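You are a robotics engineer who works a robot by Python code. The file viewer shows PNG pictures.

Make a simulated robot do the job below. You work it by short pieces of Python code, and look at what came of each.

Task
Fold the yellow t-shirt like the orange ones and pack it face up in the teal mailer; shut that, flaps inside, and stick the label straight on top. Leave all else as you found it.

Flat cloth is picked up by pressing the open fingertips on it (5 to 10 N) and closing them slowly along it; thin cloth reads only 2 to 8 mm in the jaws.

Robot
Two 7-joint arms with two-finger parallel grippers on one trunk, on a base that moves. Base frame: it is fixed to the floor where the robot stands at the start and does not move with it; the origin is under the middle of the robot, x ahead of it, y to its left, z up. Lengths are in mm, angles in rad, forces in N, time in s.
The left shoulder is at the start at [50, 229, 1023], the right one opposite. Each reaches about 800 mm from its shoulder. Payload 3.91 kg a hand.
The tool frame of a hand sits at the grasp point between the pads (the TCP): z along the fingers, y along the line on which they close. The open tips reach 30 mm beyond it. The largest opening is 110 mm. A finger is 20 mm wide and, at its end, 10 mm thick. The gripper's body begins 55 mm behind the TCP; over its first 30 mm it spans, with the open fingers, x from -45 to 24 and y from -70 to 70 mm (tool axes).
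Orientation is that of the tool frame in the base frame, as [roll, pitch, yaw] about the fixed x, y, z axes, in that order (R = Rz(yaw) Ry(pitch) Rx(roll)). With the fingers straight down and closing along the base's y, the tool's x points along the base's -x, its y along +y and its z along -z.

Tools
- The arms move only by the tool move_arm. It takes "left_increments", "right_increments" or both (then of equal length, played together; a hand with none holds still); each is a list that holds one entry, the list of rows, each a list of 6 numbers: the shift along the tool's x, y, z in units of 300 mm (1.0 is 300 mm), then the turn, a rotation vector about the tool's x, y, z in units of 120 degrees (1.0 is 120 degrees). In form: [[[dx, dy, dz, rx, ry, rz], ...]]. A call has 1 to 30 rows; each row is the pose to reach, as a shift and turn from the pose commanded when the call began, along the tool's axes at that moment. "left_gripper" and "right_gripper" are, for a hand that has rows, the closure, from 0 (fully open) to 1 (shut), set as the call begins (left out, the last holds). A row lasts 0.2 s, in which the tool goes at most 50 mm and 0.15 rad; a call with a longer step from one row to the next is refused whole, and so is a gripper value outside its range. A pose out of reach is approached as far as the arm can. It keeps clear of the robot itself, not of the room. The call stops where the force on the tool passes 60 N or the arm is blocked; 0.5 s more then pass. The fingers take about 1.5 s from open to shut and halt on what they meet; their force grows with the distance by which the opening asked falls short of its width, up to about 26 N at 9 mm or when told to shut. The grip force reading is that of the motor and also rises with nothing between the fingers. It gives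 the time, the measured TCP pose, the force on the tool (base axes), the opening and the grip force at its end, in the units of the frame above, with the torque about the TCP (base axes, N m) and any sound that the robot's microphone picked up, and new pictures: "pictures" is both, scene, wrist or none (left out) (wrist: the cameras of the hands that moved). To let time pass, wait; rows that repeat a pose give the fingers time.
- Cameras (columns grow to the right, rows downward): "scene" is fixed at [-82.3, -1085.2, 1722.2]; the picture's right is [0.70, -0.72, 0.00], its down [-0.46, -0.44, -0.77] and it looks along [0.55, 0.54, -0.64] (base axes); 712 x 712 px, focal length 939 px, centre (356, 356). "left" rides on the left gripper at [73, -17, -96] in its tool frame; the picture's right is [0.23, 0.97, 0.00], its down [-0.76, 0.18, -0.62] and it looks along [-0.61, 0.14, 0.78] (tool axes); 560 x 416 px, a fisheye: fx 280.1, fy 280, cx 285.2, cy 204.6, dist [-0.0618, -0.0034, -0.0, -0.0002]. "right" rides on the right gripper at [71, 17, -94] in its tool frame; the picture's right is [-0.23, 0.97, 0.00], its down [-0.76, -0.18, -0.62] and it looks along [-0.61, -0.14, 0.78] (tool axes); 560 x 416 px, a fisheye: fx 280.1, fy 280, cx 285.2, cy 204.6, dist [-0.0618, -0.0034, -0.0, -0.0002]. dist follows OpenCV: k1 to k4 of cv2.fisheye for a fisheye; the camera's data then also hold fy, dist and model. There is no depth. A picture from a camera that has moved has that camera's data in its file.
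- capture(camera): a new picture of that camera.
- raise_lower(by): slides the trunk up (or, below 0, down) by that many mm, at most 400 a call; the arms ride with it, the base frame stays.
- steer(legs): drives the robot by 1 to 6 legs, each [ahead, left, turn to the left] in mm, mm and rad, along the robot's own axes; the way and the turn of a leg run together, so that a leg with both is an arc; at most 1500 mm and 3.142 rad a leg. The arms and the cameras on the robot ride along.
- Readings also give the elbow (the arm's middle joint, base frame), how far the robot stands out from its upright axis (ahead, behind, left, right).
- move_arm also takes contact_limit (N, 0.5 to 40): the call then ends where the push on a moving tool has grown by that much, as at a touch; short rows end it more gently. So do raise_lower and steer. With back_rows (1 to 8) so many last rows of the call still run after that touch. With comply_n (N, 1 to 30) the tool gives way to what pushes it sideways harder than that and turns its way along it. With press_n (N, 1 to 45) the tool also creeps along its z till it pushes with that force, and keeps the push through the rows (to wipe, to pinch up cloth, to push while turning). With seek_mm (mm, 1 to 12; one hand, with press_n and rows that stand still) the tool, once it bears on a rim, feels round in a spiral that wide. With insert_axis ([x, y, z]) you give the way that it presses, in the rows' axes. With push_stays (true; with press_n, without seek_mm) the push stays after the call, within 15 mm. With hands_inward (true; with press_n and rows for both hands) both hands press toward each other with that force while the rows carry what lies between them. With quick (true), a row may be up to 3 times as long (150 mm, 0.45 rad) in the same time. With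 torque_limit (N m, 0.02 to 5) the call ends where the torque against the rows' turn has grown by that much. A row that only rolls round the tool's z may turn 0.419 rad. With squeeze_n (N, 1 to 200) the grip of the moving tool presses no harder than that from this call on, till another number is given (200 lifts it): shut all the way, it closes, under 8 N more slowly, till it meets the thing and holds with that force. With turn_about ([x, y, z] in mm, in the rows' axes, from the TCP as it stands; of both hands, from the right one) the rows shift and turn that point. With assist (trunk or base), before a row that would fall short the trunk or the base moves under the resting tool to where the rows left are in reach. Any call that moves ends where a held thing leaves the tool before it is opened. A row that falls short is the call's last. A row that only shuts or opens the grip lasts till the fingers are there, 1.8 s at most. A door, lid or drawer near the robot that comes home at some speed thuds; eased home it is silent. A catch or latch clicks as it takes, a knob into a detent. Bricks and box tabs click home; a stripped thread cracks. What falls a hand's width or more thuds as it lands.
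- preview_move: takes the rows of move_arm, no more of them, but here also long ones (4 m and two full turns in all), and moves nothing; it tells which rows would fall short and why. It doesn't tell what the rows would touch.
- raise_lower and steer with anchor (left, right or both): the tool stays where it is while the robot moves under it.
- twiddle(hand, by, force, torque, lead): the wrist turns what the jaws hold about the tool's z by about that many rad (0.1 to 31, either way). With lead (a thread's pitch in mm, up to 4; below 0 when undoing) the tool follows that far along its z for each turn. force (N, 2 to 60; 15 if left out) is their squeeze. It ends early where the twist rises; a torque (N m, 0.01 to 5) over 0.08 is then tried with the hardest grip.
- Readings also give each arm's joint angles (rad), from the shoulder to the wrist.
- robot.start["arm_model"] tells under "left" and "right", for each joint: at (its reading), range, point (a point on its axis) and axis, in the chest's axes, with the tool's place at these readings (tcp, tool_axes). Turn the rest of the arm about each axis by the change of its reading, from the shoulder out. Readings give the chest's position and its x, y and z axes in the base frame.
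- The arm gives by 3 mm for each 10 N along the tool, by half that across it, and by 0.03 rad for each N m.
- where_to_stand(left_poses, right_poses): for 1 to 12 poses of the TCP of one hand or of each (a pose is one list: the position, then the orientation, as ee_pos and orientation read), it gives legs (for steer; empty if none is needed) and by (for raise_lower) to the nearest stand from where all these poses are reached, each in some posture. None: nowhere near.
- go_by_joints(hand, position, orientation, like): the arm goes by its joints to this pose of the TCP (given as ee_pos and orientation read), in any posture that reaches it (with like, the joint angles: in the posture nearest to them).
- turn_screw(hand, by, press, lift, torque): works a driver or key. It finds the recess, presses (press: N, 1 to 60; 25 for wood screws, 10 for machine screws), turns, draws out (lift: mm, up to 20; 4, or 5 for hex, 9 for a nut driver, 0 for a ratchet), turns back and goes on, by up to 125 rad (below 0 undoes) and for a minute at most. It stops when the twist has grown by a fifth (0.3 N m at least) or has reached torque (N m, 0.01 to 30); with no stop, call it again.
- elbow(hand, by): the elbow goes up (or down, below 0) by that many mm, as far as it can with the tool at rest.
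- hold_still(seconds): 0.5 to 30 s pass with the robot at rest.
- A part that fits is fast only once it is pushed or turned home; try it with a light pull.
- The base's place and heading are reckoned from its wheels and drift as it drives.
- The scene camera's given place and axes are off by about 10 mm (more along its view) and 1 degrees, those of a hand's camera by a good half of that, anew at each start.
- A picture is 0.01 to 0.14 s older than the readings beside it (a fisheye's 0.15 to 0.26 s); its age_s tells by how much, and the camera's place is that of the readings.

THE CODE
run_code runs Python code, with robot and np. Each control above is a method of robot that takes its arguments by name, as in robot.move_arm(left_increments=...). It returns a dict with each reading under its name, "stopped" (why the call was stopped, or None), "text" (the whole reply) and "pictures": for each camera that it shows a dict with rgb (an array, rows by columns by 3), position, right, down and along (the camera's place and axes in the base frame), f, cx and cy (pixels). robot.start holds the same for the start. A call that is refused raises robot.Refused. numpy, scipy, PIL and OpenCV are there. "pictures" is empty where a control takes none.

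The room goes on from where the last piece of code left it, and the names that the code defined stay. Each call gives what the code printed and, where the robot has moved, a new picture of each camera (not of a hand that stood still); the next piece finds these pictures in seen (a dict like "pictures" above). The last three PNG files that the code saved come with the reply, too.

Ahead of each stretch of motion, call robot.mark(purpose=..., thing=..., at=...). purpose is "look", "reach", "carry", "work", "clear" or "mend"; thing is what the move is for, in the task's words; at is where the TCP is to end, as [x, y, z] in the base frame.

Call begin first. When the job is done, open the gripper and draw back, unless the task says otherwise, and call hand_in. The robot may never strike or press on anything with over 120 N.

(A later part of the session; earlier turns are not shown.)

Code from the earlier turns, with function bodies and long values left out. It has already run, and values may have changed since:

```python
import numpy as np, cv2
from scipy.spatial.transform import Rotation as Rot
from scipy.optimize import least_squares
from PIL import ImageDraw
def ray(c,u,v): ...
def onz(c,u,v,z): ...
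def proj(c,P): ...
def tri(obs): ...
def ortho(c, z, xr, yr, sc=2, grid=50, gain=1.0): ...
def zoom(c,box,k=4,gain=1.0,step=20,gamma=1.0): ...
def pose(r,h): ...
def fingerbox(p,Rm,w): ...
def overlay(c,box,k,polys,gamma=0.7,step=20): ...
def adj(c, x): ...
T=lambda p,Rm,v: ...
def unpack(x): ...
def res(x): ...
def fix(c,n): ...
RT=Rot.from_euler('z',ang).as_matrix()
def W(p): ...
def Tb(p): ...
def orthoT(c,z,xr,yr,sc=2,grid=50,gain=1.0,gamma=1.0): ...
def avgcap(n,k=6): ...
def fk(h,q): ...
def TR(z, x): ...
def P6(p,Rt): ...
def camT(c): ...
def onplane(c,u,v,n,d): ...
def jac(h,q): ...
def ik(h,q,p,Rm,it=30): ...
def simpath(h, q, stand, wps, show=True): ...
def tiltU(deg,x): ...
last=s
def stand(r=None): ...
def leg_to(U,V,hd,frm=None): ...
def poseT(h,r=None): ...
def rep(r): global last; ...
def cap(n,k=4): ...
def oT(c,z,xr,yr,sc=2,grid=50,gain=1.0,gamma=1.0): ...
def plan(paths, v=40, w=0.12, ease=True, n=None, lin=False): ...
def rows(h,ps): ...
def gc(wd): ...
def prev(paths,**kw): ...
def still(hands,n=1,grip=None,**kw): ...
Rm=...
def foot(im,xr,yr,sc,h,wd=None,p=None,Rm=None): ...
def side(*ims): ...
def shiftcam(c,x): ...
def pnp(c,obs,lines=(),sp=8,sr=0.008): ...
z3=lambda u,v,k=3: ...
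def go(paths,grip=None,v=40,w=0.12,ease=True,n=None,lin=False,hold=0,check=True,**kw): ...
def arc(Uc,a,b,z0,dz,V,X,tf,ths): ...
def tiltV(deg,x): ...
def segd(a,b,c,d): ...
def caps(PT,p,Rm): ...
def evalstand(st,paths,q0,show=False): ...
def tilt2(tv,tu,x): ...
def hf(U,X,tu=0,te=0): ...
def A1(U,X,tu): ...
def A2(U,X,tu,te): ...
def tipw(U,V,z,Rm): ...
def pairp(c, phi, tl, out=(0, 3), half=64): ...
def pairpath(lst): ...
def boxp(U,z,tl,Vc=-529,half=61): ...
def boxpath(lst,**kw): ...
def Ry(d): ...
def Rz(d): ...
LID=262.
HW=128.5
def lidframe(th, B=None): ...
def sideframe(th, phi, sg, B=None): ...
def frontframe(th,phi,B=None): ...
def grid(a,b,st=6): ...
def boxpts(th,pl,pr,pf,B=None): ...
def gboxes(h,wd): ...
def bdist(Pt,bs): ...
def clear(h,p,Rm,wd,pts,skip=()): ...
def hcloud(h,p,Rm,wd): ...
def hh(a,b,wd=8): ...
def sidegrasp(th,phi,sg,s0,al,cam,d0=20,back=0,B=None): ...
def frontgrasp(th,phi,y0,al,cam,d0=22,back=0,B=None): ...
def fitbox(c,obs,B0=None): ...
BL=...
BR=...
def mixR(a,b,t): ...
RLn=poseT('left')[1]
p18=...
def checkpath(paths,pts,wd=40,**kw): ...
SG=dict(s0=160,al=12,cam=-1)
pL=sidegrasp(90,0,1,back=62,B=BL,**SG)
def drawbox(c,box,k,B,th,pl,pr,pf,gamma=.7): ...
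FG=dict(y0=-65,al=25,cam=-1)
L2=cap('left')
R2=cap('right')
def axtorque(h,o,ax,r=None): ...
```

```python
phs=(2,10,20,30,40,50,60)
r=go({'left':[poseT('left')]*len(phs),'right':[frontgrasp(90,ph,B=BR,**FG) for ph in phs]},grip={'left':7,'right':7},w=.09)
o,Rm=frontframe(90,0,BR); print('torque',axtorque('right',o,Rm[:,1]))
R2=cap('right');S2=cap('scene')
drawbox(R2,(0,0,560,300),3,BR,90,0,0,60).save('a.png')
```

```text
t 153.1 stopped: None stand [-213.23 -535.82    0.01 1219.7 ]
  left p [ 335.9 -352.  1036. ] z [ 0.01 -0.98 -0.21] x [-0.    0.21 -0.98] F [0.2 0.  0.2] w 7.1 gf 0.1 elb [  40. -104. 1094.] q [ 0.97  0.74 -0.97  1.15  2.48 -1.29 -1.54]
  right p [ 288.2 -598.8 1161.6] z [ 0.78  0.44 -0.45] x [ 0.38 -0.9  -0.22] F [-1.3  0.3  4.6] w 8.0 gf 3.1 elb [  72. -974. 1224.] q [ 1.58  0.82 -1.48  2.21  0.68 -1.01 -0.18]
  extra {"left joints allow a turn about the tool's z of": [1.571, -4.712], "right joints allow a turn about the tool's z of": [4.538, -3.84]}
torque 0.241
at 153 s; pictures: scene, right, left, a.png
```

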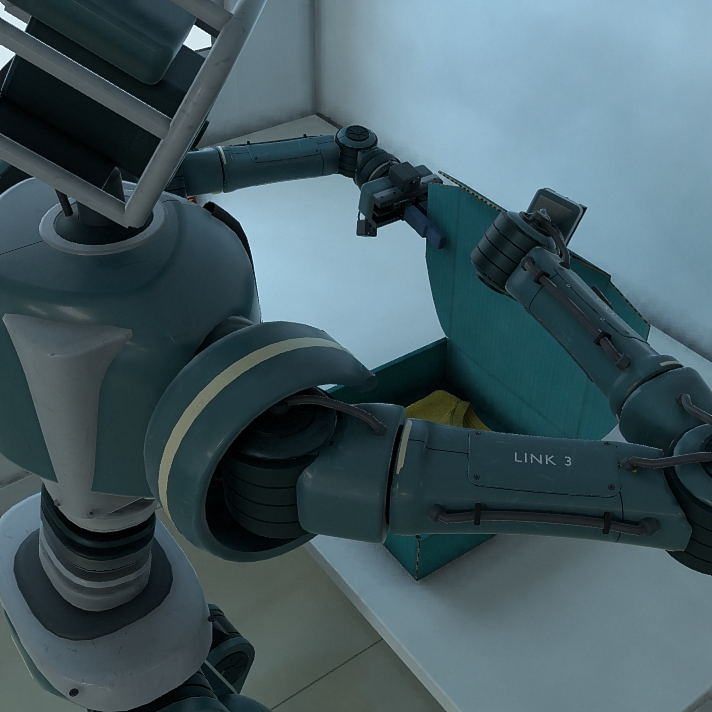

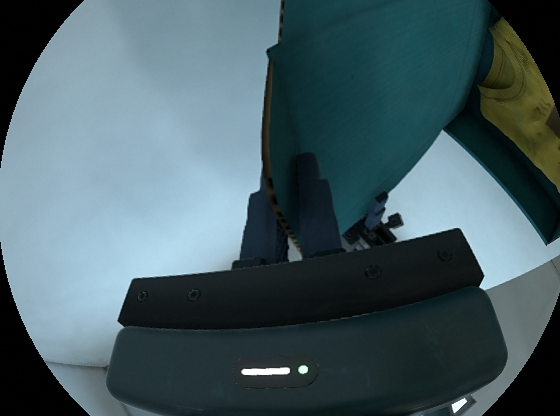

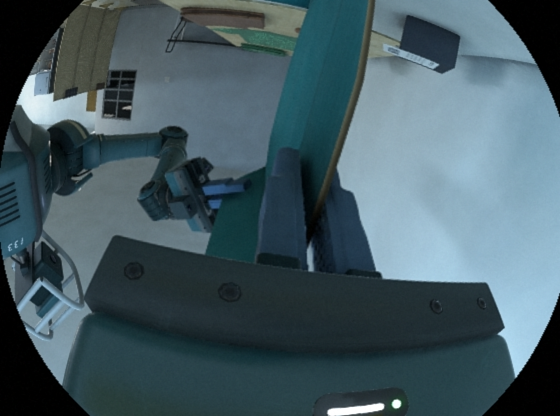

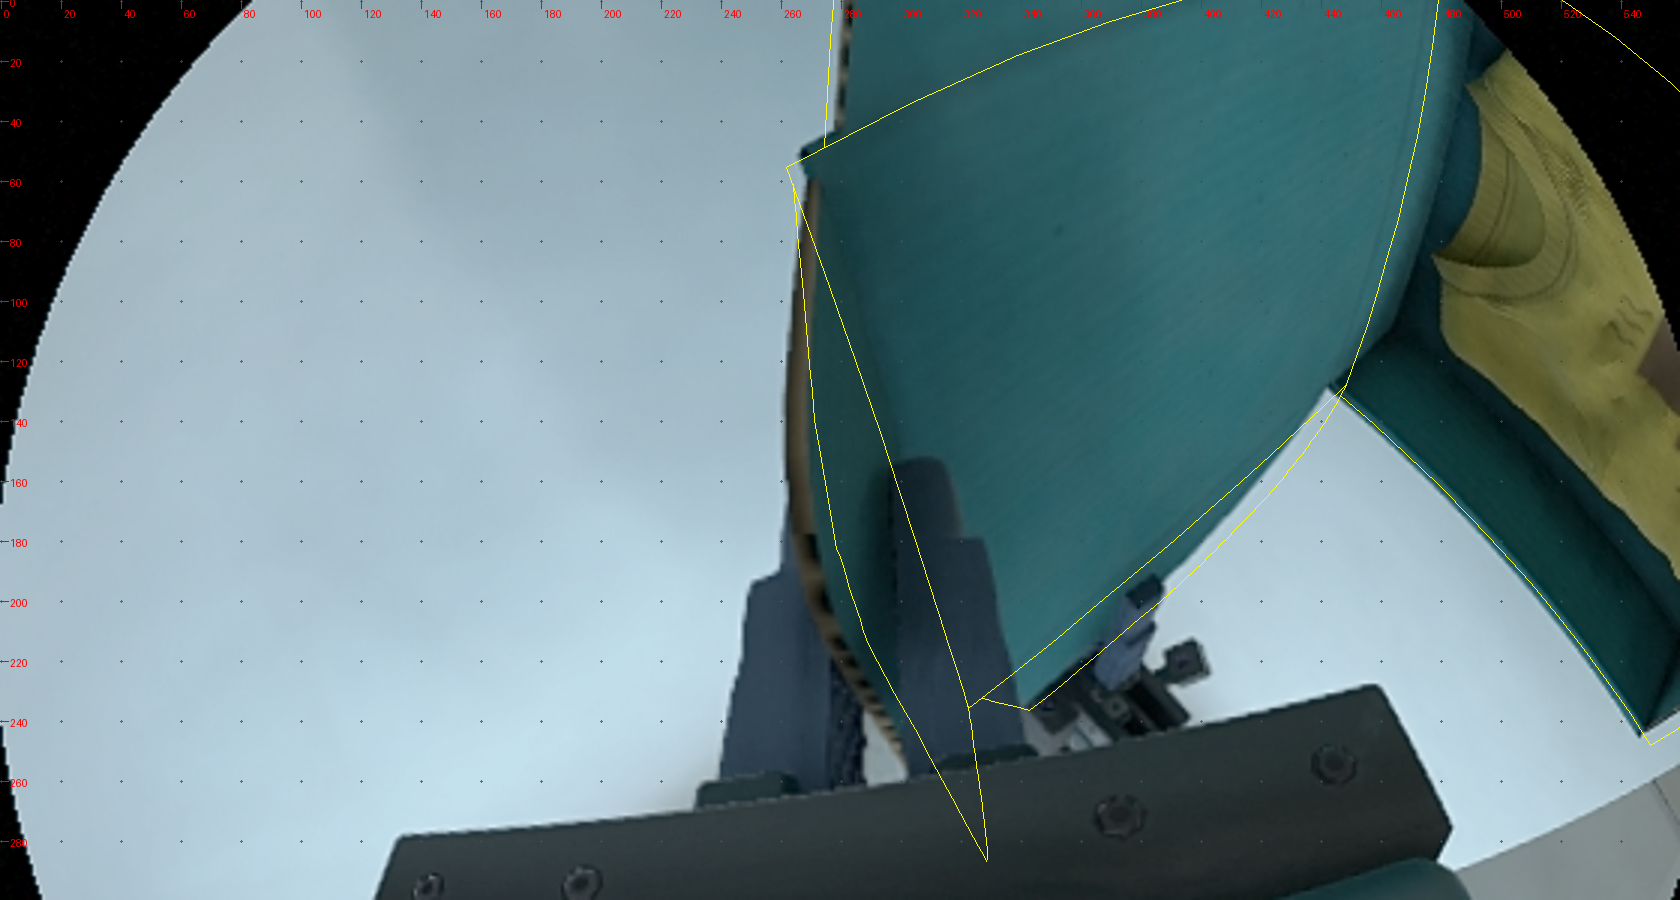

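```python
BR2=dict(BR,U=330.5,z=872.5)
phs=(70,80,90,100,110,120,130,137)
pp={'left':[poseT('left')]*len(phs),'right':[frontgrasp(90,ph,B=BR2,**FG) for ph in phs]}
print(evalstand(stand(),pp,{h:last[h+'_joint angles'] for h in pp},True)); print(hh(pp['left'][-1],pp['right'][-1]))
r=go({'right':pp['right']},w=.09)
o,Rm=frontframe(90,0,BR2); print('torque',axtorque('right',o,Rm[:,1]))
R2=cap('right');L2=cap('left')
drawbox(R2,(0,0,560,300),3,BR2,90,0,0,137).save('a.png');drawbox(L2,(100,0,420,300),4,BL,90,0,0,137).save('b.png')
```

```text
l [ 336. -352. 1036.] e 0.0 [ 0.98  0.73 -0.97  1.12  2.48 -1.3  -1.55] elb [  39. -109. 1095.]
l [ 336. -352. 1036.] e 0.0 [ 0.98  0.73 -0.97  1.12  2.48 -1.3  -1.55] elb [  39. -109. 1095.]
l [ 336. -352. 1036.] e 0.0 [ 0.98  0.73 -0.97  1.12  2.48 -1.3  -1.55] elb [  39. -109. 1095.]
l [ 336. -352. 1036.] e 0.0 [ 0.98  0.73 -0.97  1.12  2.48 -1.3  -1.55] elb [  39. -109. 1095.]
l [ 336. -352. 1036.] e 0.0 [ 0.98  0.73 -0.97  1.12  2.48 -1.3  -1.55] elb [  39. -109. 1095.]
l [ 336. -352. 1036.] e 0.0 [ 0.98  0.73 -0.97  1.12  2.48 -1.3  -1.55] elb [  39. -109. 1095.]
l [ 336. -352. 1036.] e 0.0 [ 0.98  0.73 -0.97  1.12  2.48 -1.3  -1.55] elb [  39. -109. 1095.]
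l [ 336. -352. 1036.] e 0.0 [ 0.98  0.73 -0.97  1.12  2.48 -1.3  -1.55] elb [  39. -109. 1095.]
r [ 285. -599. 1151.] e 0.0 [ 1.48  0.82 -1.51  2.26  0.35 -1.01 -0.1 ] elb [  66. -976. 1201.]
r [ 283. -599. 1143.] e 0.0 [ 1.37  0.83 -1.53  2.28  0.01 -1.01 -0.03] elb [  61. -977. 1175.]
r [ 282. -599. 1134.] e 0.0 [ 1.25  0.83 -1.55  2.26 -0.32 -1.    0.03] elb [  55. -976. 1149.]
r [ 283. -599. 1126.] e 0.0 [ 1.14  0.81 -1.56  2.2  -0.66 -0.98  0.12] elb [  49. -973. 1125.]
r [ 285. -599. 1118.] e 0.0 [ 1.06  0.79 -1.57  2.1  -0.98 -0.98  0.23] elb [  45. -967. 1106.]
r [ 289. -599. 1110.] e 0.0 [ 1.01  0.75 -1.59  1.98 -1.27 -1.02  0.37] elb [  46. -958. 1092.]
r [ 294. -599. 1103.] e 0.0 [ 1.    0.69 -1.62  1.83 -1.51 -1.1   0.49] elb [  52. -945. 1083.]
r [ 298. -599. 1099.] e 0.0 [ 1.    0.65 -1.64  1.71 -1.65 -1.17  0.56] elb [  58. -933. 1078.]
{'err': np.float64(0.0), 'mg': np.float64(0.23), 'arms': 345, 'body': 315, 'vmax': -59}
202
t 155.4 stopped: stopped in row 7 (right hand): the held thing left the tool; the commanded pose is now the measured one stand [-213.23 -535.82    0.01 1222.7 ]
  left p [ 336.  -351.9 1035.7] z [ 0.01 -0.98 -0.21] x [-0.01  0.21 -0.98] F [ 0.2 -0.3 -0.1] w 7.1 gf 0.2 elb [  40. -105. 1096.] q [ 0.96  0.74 -0.97  1.14  2.48 -1.29 -1.55]
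  right p [ 280.8 -598.8 1135.3] z [0.9  0.43 0.  ] x [ 0.43 -0.9  -0.  ] F [-0.5 -0.4  2.3] w 7.1 gf 1.8 elb [  57. -977. 1149.] q [ 1.24  0.84 -1.55  2.28 -0.34 -1.    0.04]
  extra {"right joints allow a turn about the tool's z of": [4.538, -3.84], 'stopped in row 7 (right hand)': 'the held thing left the tool; the commanded pose is now the measured one'}
torque 0.086
at 155 s; pictures: scene, right, a.png, b.png
```

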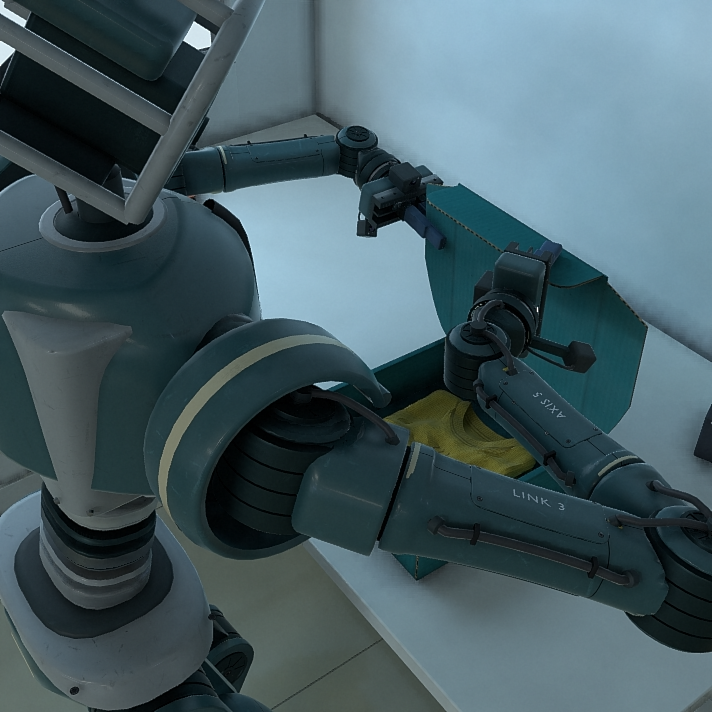

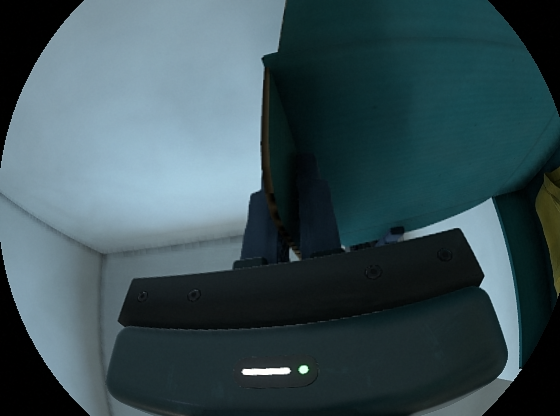

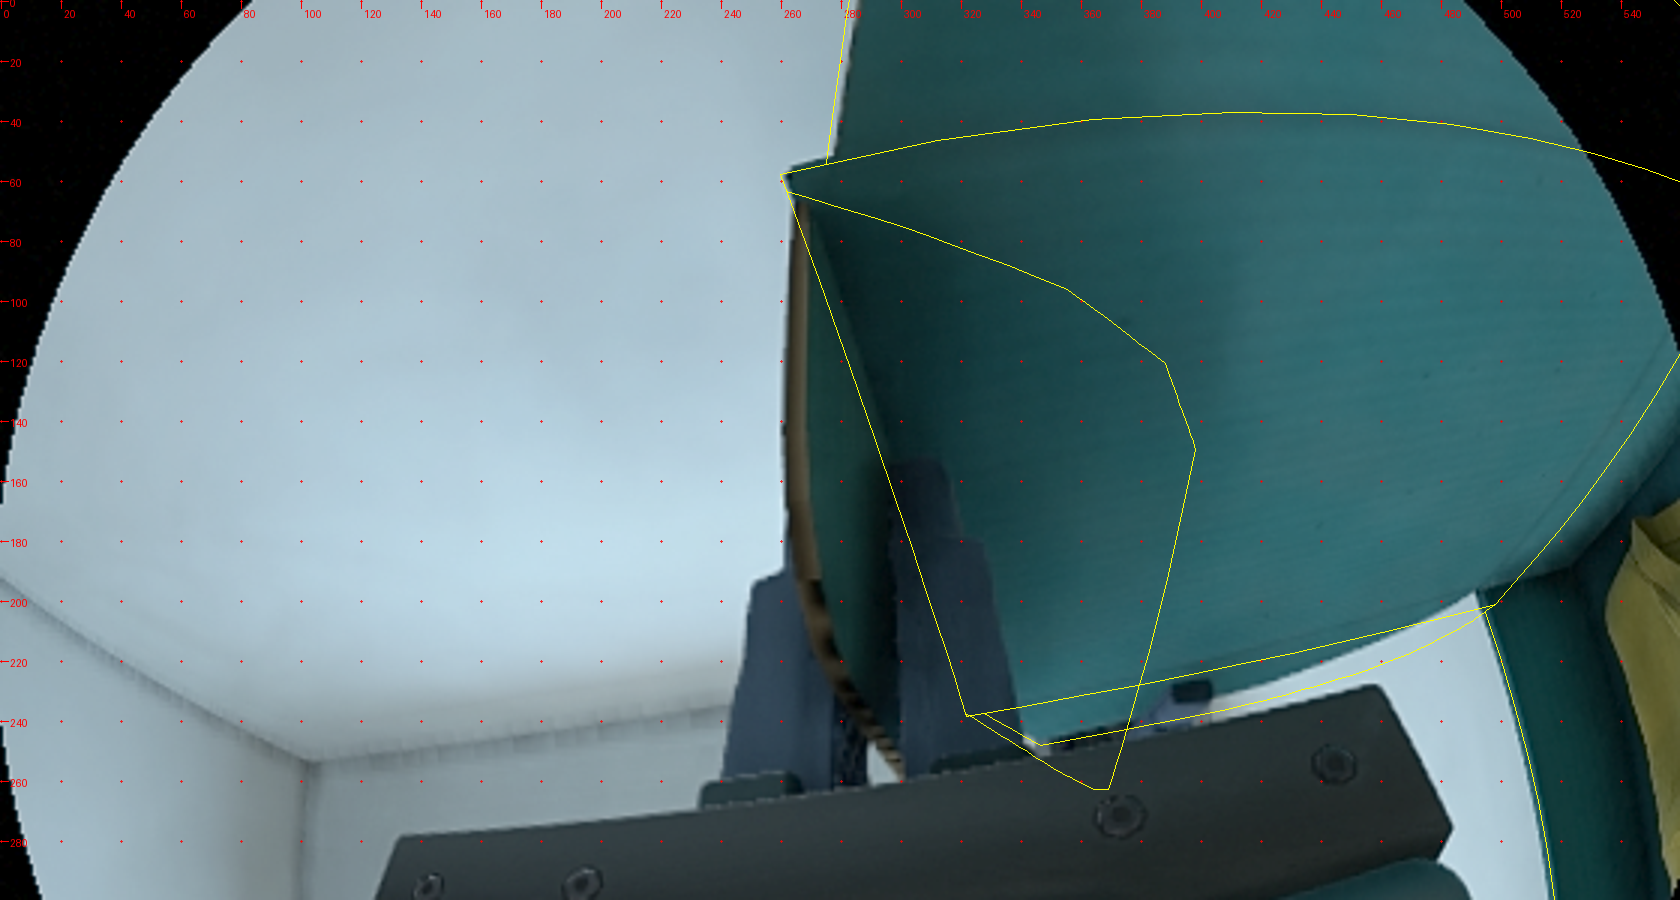

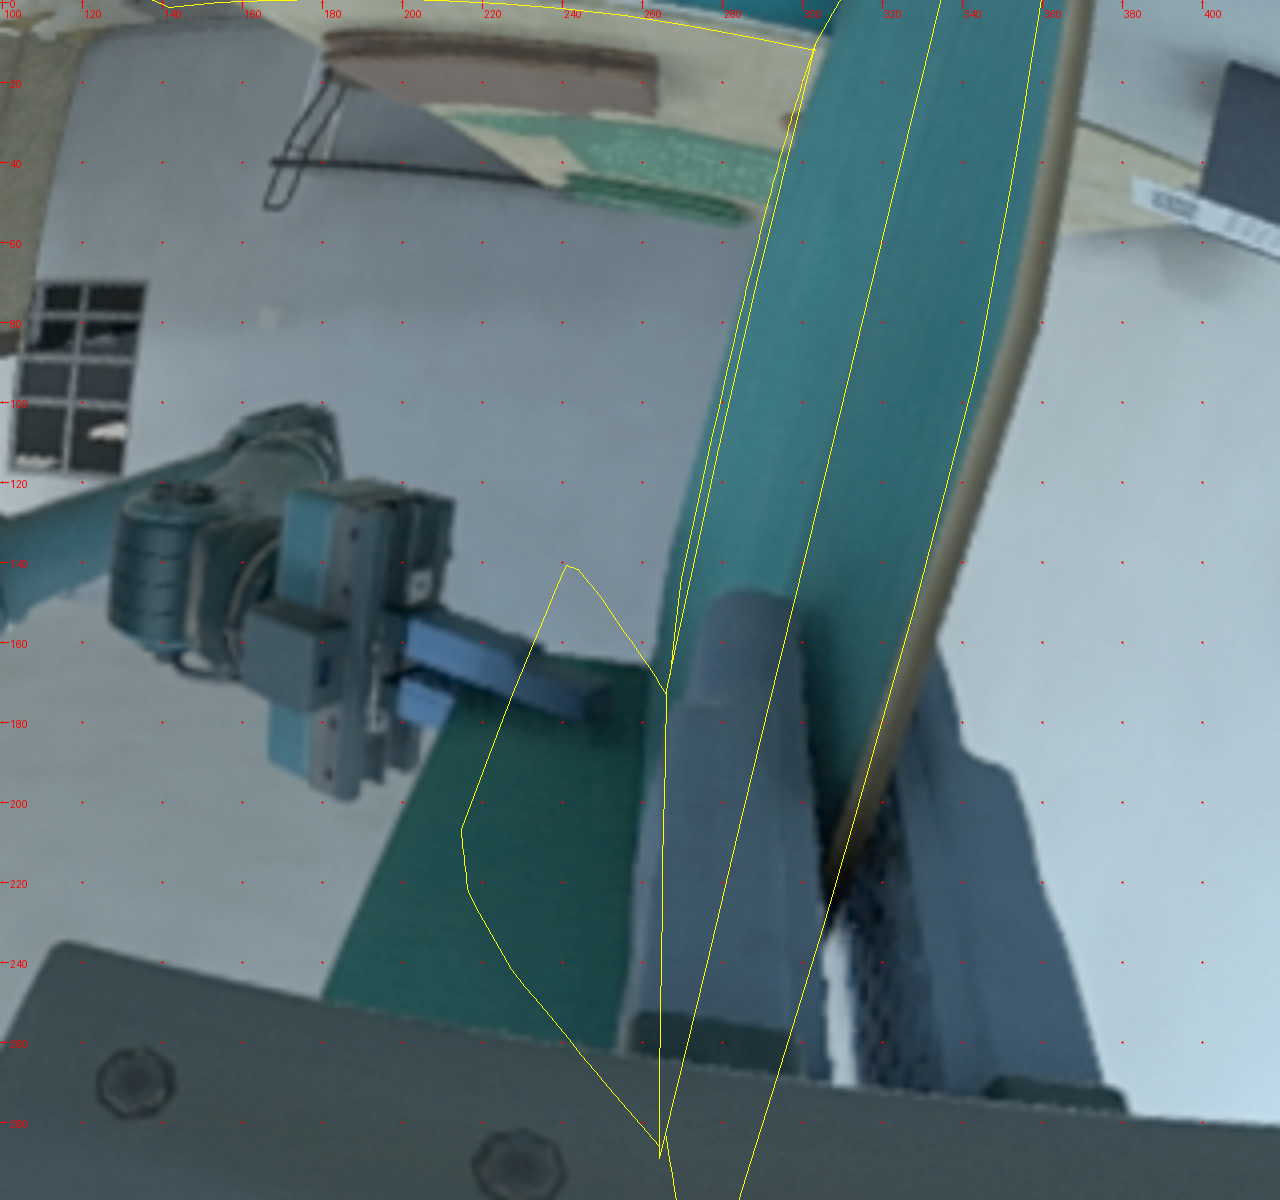

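```python
phs=(100,110,120,130,138)
r=go({'right':[frontgrasp(90,ph,B=BR2,**FG) for ph in phs]},w=.09)
print('torque',axtorque('right',o,Rm[:,1]))
R2=cap('right');L2=cap('left')
drawbox(R2,(0,0,560,300),3,BR2,90,0,0,130).save('a.png');drawbox(L2,(100,0,420,300),4,BL,90,0,0,130).save('b.png')
```

```text
t 158.3 stopped: None stand [-213.23 -535.82    0.01 1223.5 ]
  left p [ 336.3 -351.8 1035.8] z [ 0.01 -0.98 -0.21] x [-0.01  0.21 -0.98] F [ 0.8 -0.5  0. ] w 7.3 gf 0.3 elb [  40. -105. 1096.] q [ 0.96  0.74 -0.97  1.14  2.48 -1.29 -1.55]
  right p [ 299.  -598.4 1097.9] z [0.6  0.43 0.67] x [ 0.3  -0.9   0.32] F [-1.9  0.   2.2] w 7.1 gf 1.0 elb [  59. -933. 1078.] q [ 0.98  0.65 -1.63  1.7  -1.69 -1.18  0.57]
  extra {"right joints allow a turn about the tool's z of": [2.443, -3.491]}
torque 0.196
at 158 s; pictures: scene, right, a.png, b.png
```

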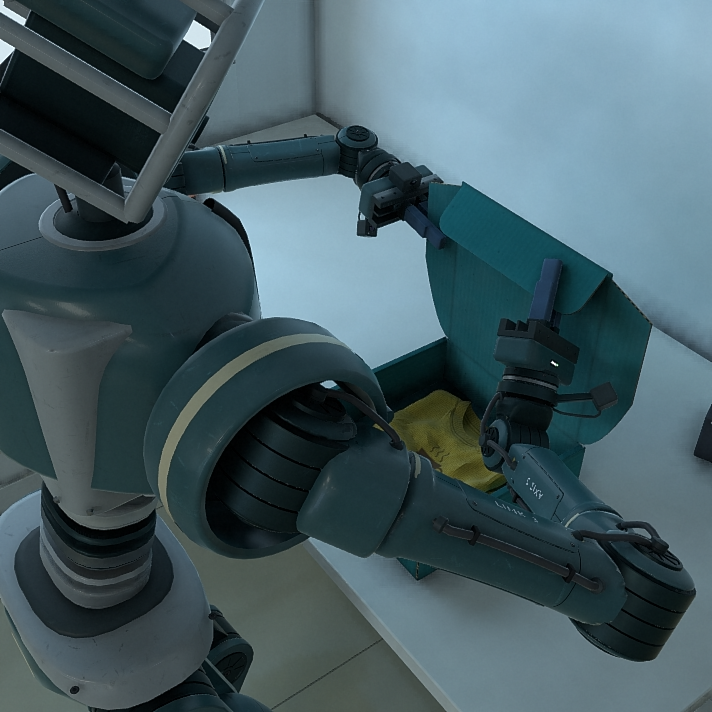

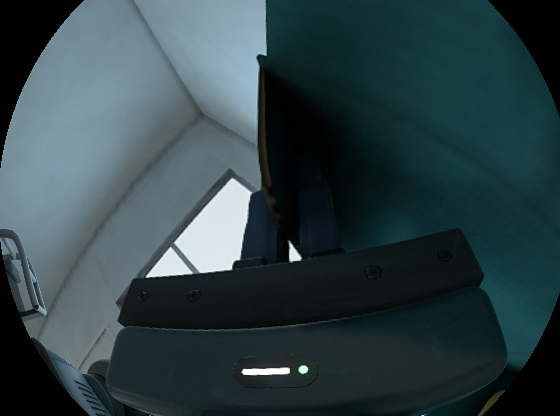

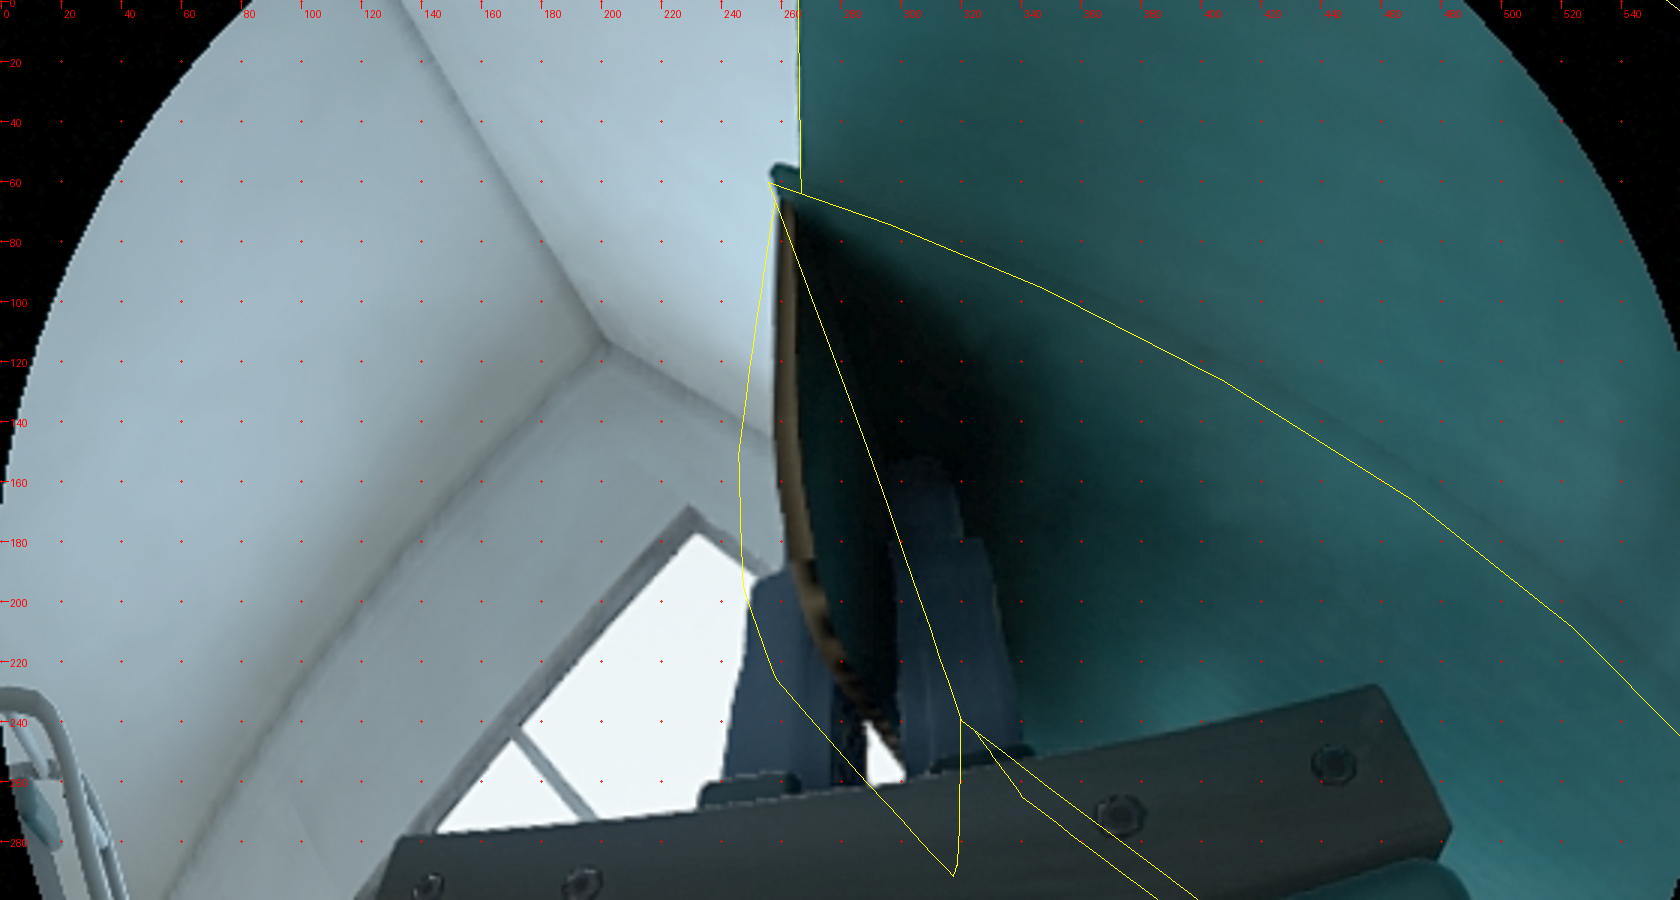

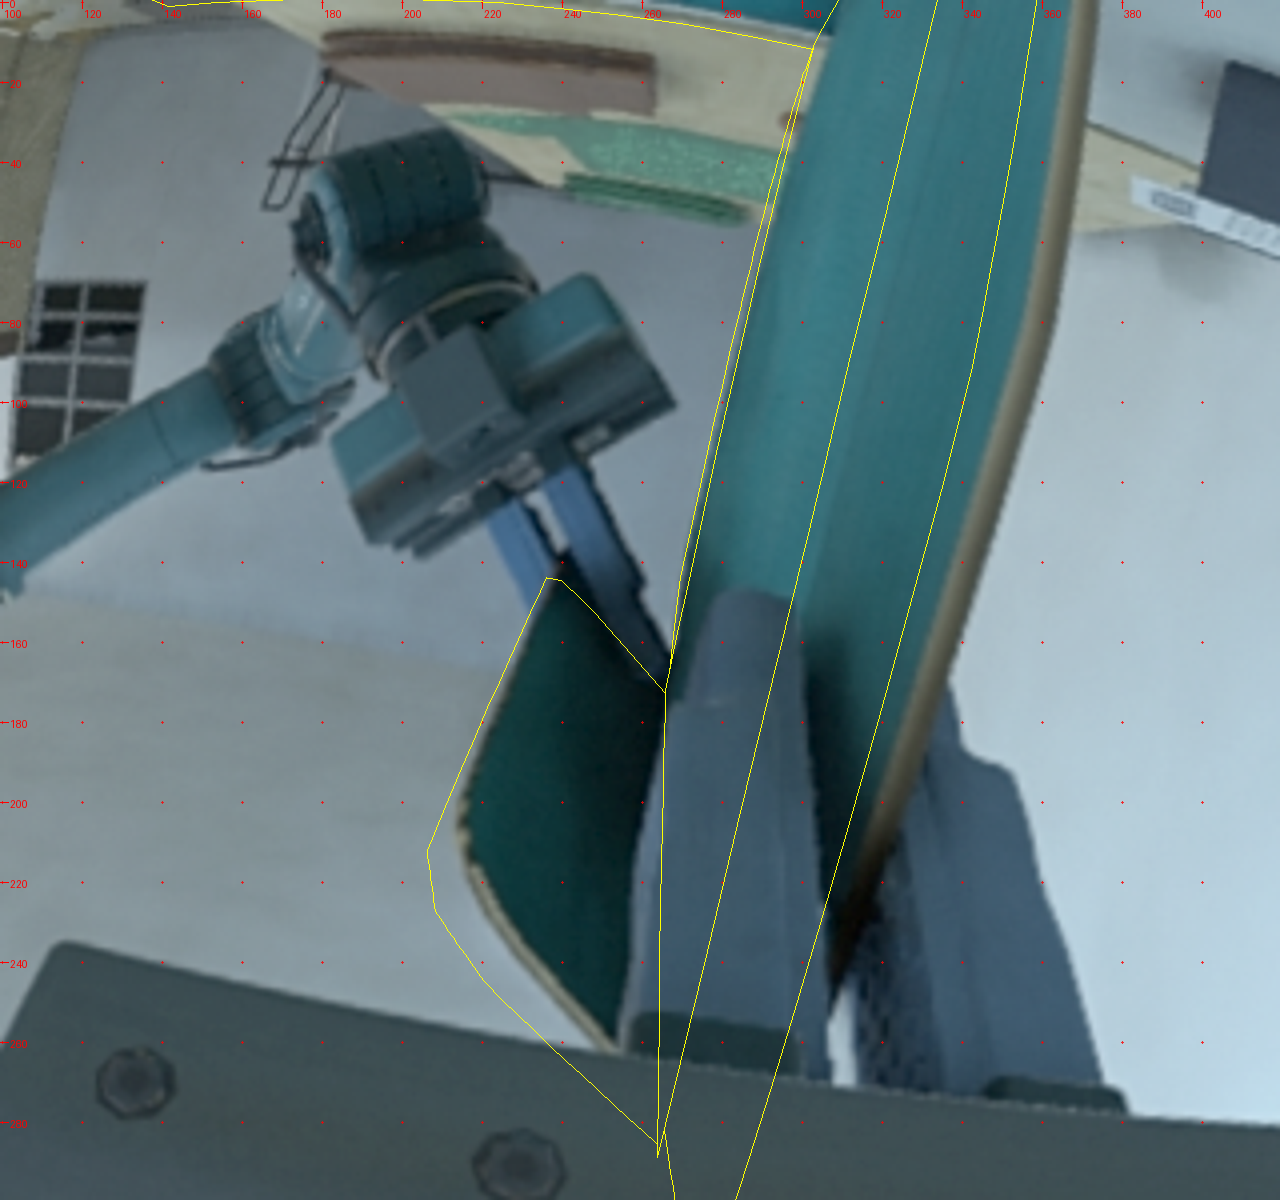

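```python
robot.mark(purpose='reach',thing='teal mailer',at=list(W(sidegrasp(90,0,-1,B=BR,**SG)[0])))
r=go({'right':[frontgrasp(90,128,B=BR2,back=8,**FG),frontgrasp(90,118,B=BR2,back=35,**FG),frontgrasp(90,112,B=BR2,back=75,**FG)]},grip={'right':14},v=18,w=.1)
R2=cap('right');L2=cap('left');S2=cap('scene')
drawbox(R2,(0,0,560,300),3,BR2,90,0,0,110).save('a.png');drawbox(L2,(100,0,420,300),4,BL,90,0,0,110).save('b.png')
B0=dict(U=334,V=-535.5,z=869.5,yaw=0)
drawbox(S2,(400,150,700,470),4,B0,90,0,0,110).save('c.png')
```

```text
t 160.4 stopped: None stand [-213.23 -535.82    0.01 1222.3 ]
  left p [ 336.5 -351.7 1035.6] z [ 0.01 -0.98 -0.21] x [-0.01  0.21 -0.98] F [ 0.7 -0.4  0.1] w 7.1 gf 0.1 elb [  40. -105. 1096.] q [ 0.97  0.74 -0.97  1.14  2.48 -1.29 -1.55]
  right p [ 224.  -631.5 1088.8] z [0.84 0.43 0.34] x [ 0.4  -0.9   0.15] F [ 0.   0.5 -0.5] w 14.3 gf 0.0 elb [   2. -998. 1095.] q [ 0.89  0.93 -1.63  2.24 -1.24 -1.07  0.29]
  extra {"right joints allow a turn about the tool's z of": [2.793, -3.491]}
at 160 s; pictures: scene, right, a.png, b.png, c.png
```

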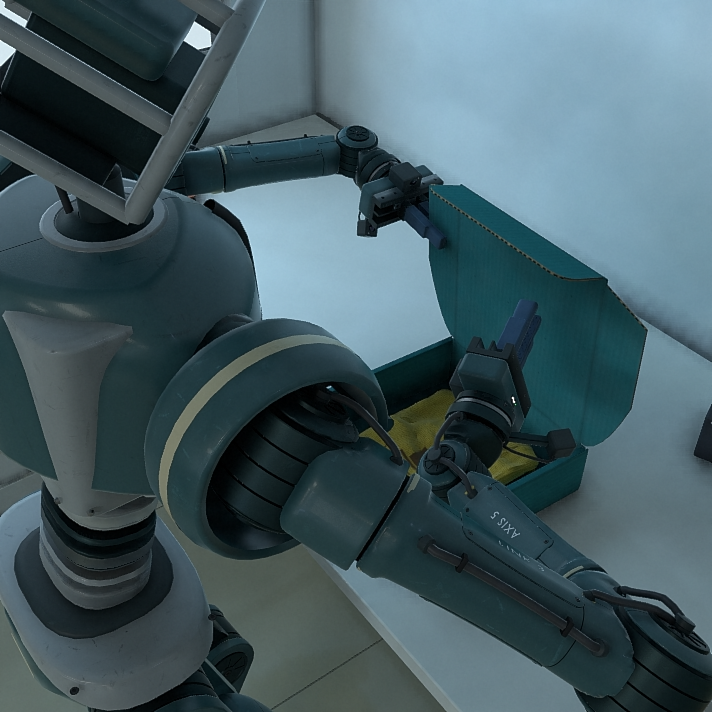

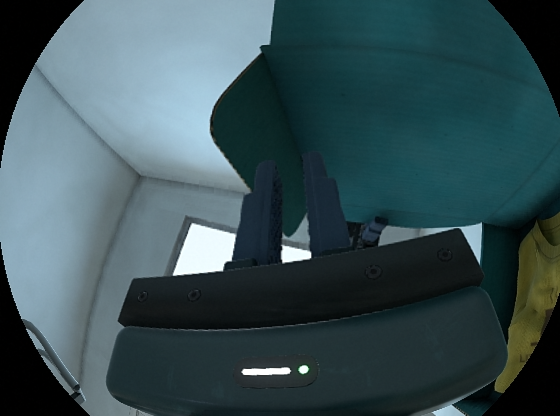

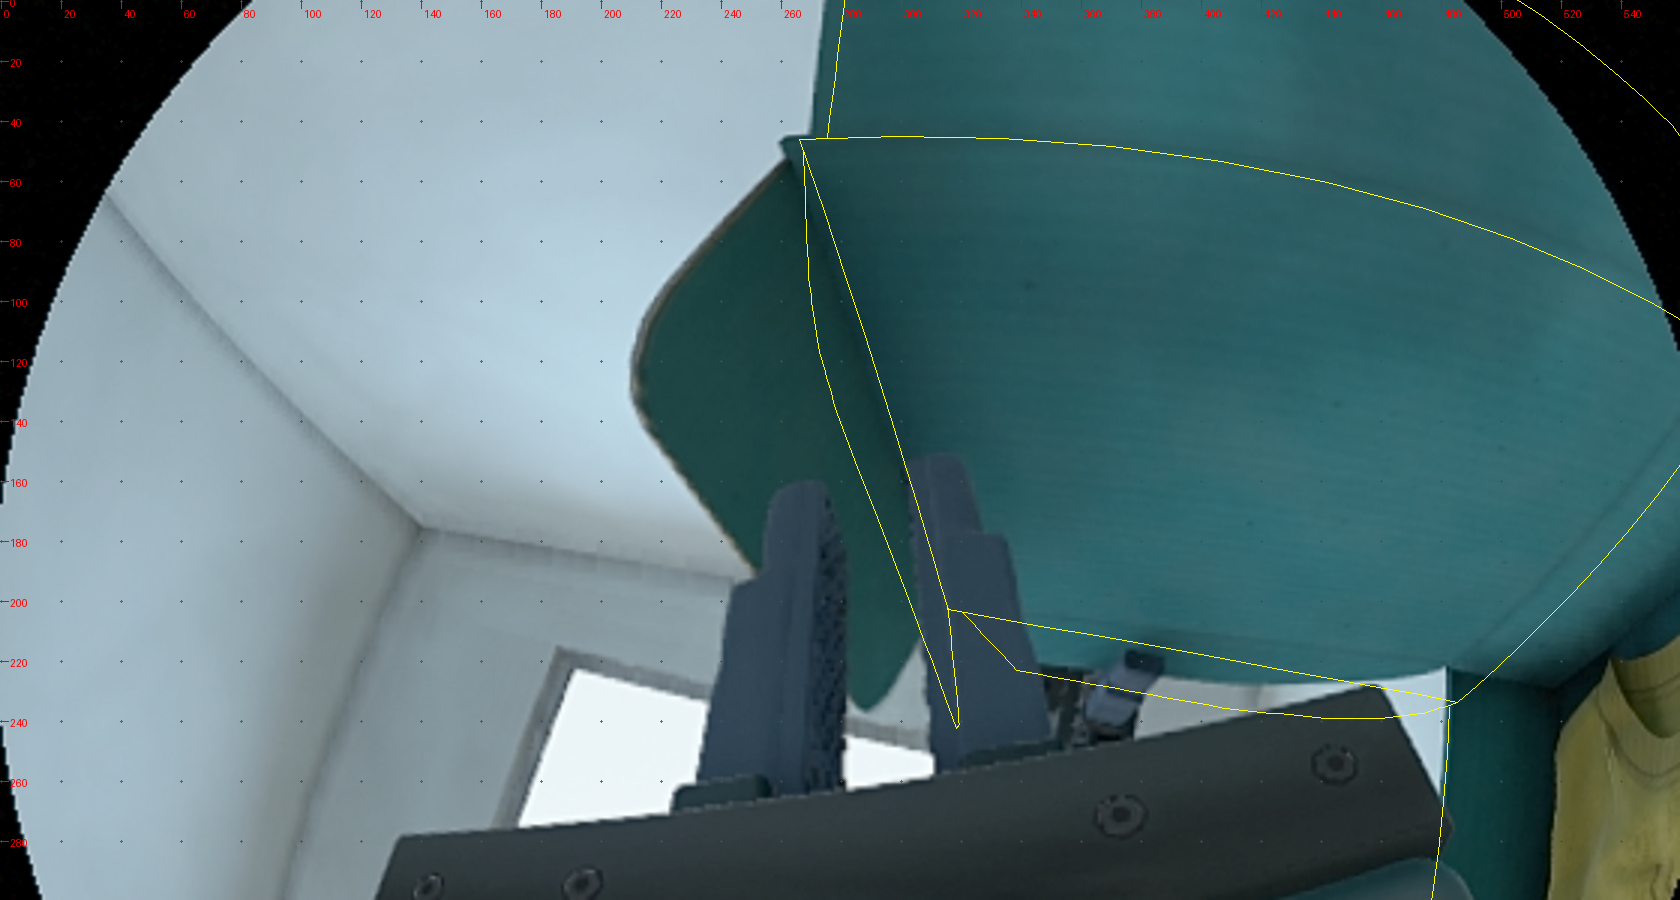

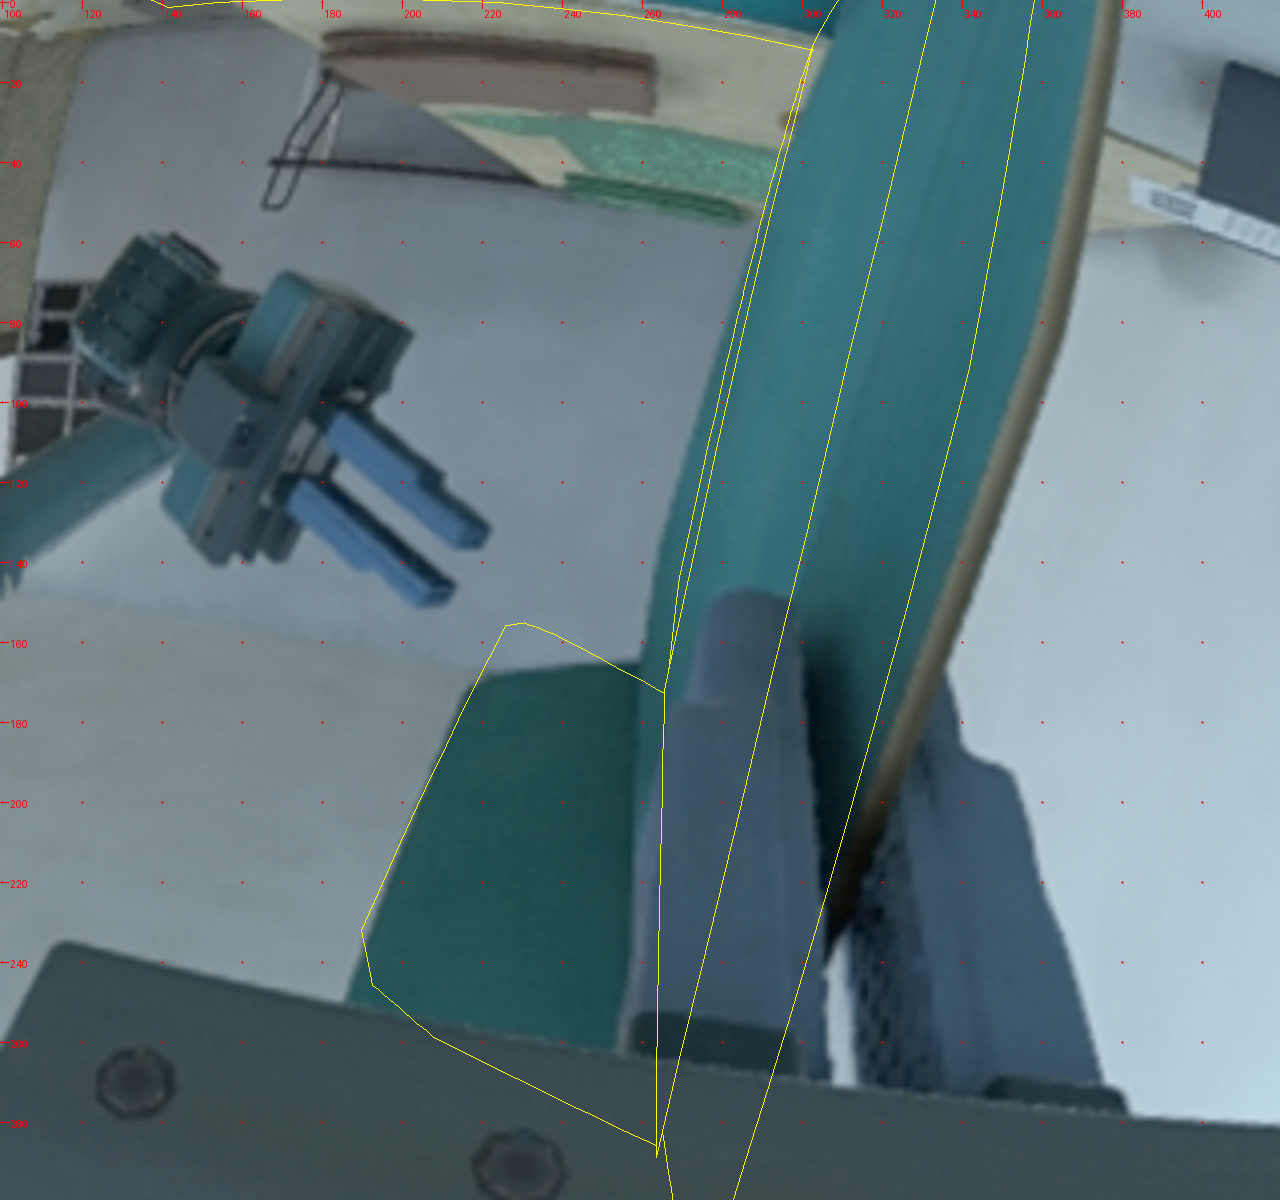

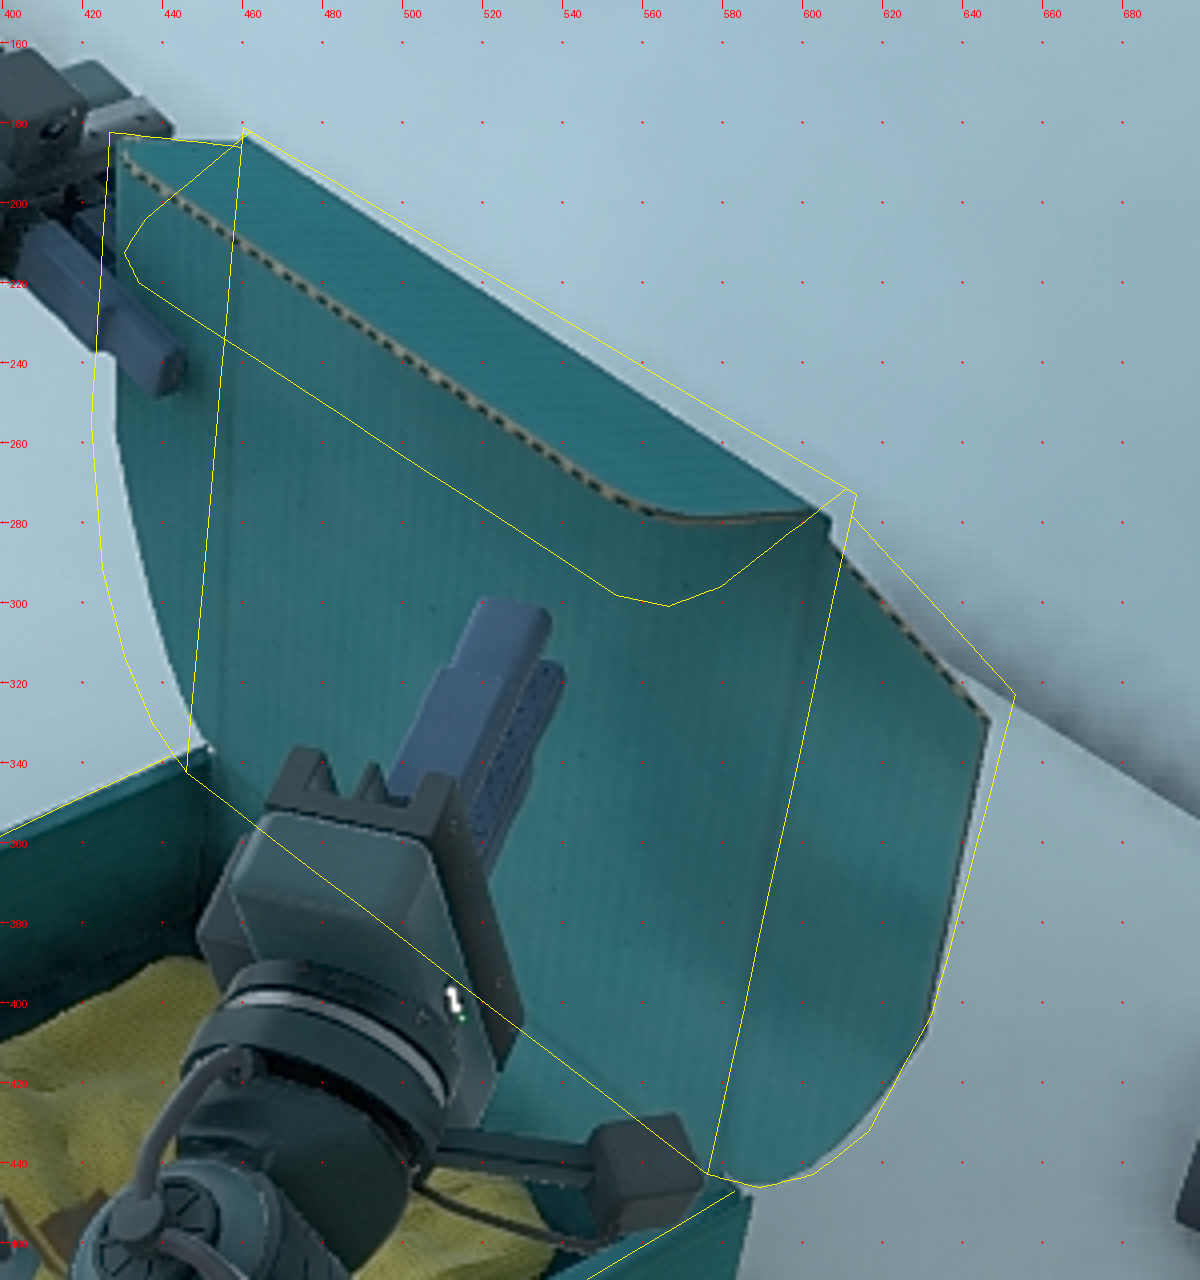

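```python
def boxpoint(kind,P,B,th,pl,pr,pf):
    P=np.array(P,float)
    if kind=='box': return np.array([B['U'],B['V'],B['z']])+Rz(B['yaw'])@P
    o,Rm={'lid':lambda:lidframe(th,B),'L':lambda:sideframe(th,pl,1,B),'R':lambda:sideframe(th,pr,-1,B),'F':lambda:frontframe(th,pf,B)}[kind]()
    return o+Rm@P
def fitall(c,obs,B,th,pl,pr,pf,zs=1.0):
    x0=np.array([B['U'],B['V'],B['z'],B['yaw'],th,pl,pr,pf],float)
    def f(x):
        Bq=dict(U=x[0],V=x[1],z=x[2],yaw=x[3]); r=[]
        for kind,P,uv in obs: r+=list(proj(c,boxpoint(kind,P,Bq,*x[4:]))-uv)
        return r+list((x-x0)/[30,30,zs,10,30,40,40,40])
    so=least_squares(f,x0); x=so.x; print(np.round(x,1),np.round(so.fun[:-8],1))
    return dict(U=x[0],V=x[1],z=x[2],yaw=x[3]),x[4:]
zz=lambda u,v,b,k:np.array([b[0]+u/k-.5,b[1]+v/k-.5])
b_=(400,150)
Bs,an=fitall(S2,[('lid',(0,HW,LID),zz(245,137,b_,4)),('lid',(0,-HW,LID),zz(831,520,b_,4)),('R',(0,-64,232),zz(991,720,b_,4)),('R',(0,-64,116),zz(929,1040,b_,4)),('box',(1,139,0),zz(205,745,b_,4)),('box',(1,-139,0),zz(752,1195,b_,4)),('L',(0,64,232),zz(118,140,b_,4)),('L',(0,64,116),zz(117,440,b_,4)),('F',(0,-103,67),zz(640,512,b_,4)),('box',(1,-139,-72),(578,487))],B0,88,0,0,80)
def told(Bs,h):
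    d={'left':(3.5,6,1),'right':(-2.4,15,2.5)}[h]; return dict(U=Bs['U']+d[0],V=Bs['V']+d[1],z=Bs['z']+d[2],yaw=Bs['yaw']+.7)
BRn=told(Bs,'right');BLn=told(Bs,'left');th=an[0]
qn={h:last[h+'_joint angles'] for h in('left','right')}
for cam in(-1,1):
  SGr=dict(SG,cam=cam); pR=sidegrasp(th,0,-1,back=62,B=BRn,**SGr); p0,R0=poseT('right')
  print('turn',np.degrees(Rot.from_matrix(pR[1]@R0.T).magnitude()))
  for mid in([([215,-720,1075],mixR(R0,pR[1],.4)),([275,-785,1055],mixR(R0,pR[1],.8))],):
    wp=mid+[pR]+[sidegrasp(th,ph,-1,B=BRn,**SGr) for ph in(0,45,80,105)]
    print(evalstand(stand(),{'right':wp},qn,True))
```

```text
[ 342.1 -540.6  868.4   -1.4   87.1    1.     4.8   74.5] [ 0.6  0.6  4.2 -0.9  0.8  1.2 -0.7 -1.1 -0.7  2.5  1.   0.5  0.1  0.5 -1.1 -2.9 -5.6 -1.9  1.6  0.6]
turn 116.89295906347888
r [ 215 -720 1075] e 0.0 [ 1.    1.44 -1.5   2.3  -1.3  -0.26  1.36] elb [ -105. -1068.  1191.]
r [ 275 -785 1055] e 141.4 [ 2.26  1.08 -2.57  1.76 -2.58 -0.84  3.  ] elb [  -27. -1031.  1310.]
r [ 328. -764. 1050.] e 147.6 [ 2.02  0.7  -2.57  1.36 -2.33 -1.29  3.  ] elb [  68. -954. 1314.]
r [ 329. -703. 1037.] e 135.4 [ 1.97  0.58 -2.57  1.41 -2.21 -1.21  3.  ] elb [  91. -922. 1311.]
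r [ 295. -688. 1035.] e 0.0 [ 1.88  0.93 -2.53  2.01 -1.19 -0.6   2.72] elb [   32. -1004.  1267.]
r [ 281. -662. 1034.] e 0.0 [ 1.8   0.55 -2.46  2.21 -0.24 -1.45  2.28] elb [ 108. -913. 1268.]
r [ 282. -641. 1035.] e 0.0 [ 1.66  0.29 -2.22  2.05  0.2  -1.89  2.29] elb [ 141. -834. 1237.]
{'err': np.float64(147.6), 'mg': np.float64(0.0), 'arms': None, 'body': 278, 'vmax': -542}
turn 100.44955269430908
r [ 215 -720 1075] e 0.1 [ 1.1   1.28 -1.77  1.99 -2.2  -0.86  0.92] elb [  -63. -1054.  1169.]
r [ 275 -785 1055] e 0.1 [ 1.46  1.12 -1.98  1.42 -2.86 -1.18  1.18] elb [   -9. -1034.  1198.]
r [ 328. -764. 1050.] e 0.0 [ 1.67  0.83 -2.27  1.14 -2.86 -1.28  1.03] elb [  61. -981. 1232.]
r [ 329. -703. 1037.] e 0.3 [ 1.63  0.77 -2.2   1.22 -2.86 -1.13  1.03] elb [  75. -967. 1224.]
r [ 295. -688. 1035.] e 0.1 [ 0.67  1.09 -1.03  2.01 -2.8   0.11  0.74] elb [  -51. -1030.  1104.]
r [ 281. -662. 1034.] e 5.4 [-0.11 -0.4  -0.01  2.21 -2.86  0.77 -0.61] elb [-172. -643.  936.]
r [ 282. -641. 1035.] e 68.0 [-0.21 -0.4   0.03  2.14 -2.86  0.41 -0.94] elb [-203. -644.  939.]
{'err': np.float64(68.0), 'mg': np.float64(0.0), 'arms': None, 'body': 67, 'vmax': -541}
at 160 s; pictures: none, as the robot has not moved
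```

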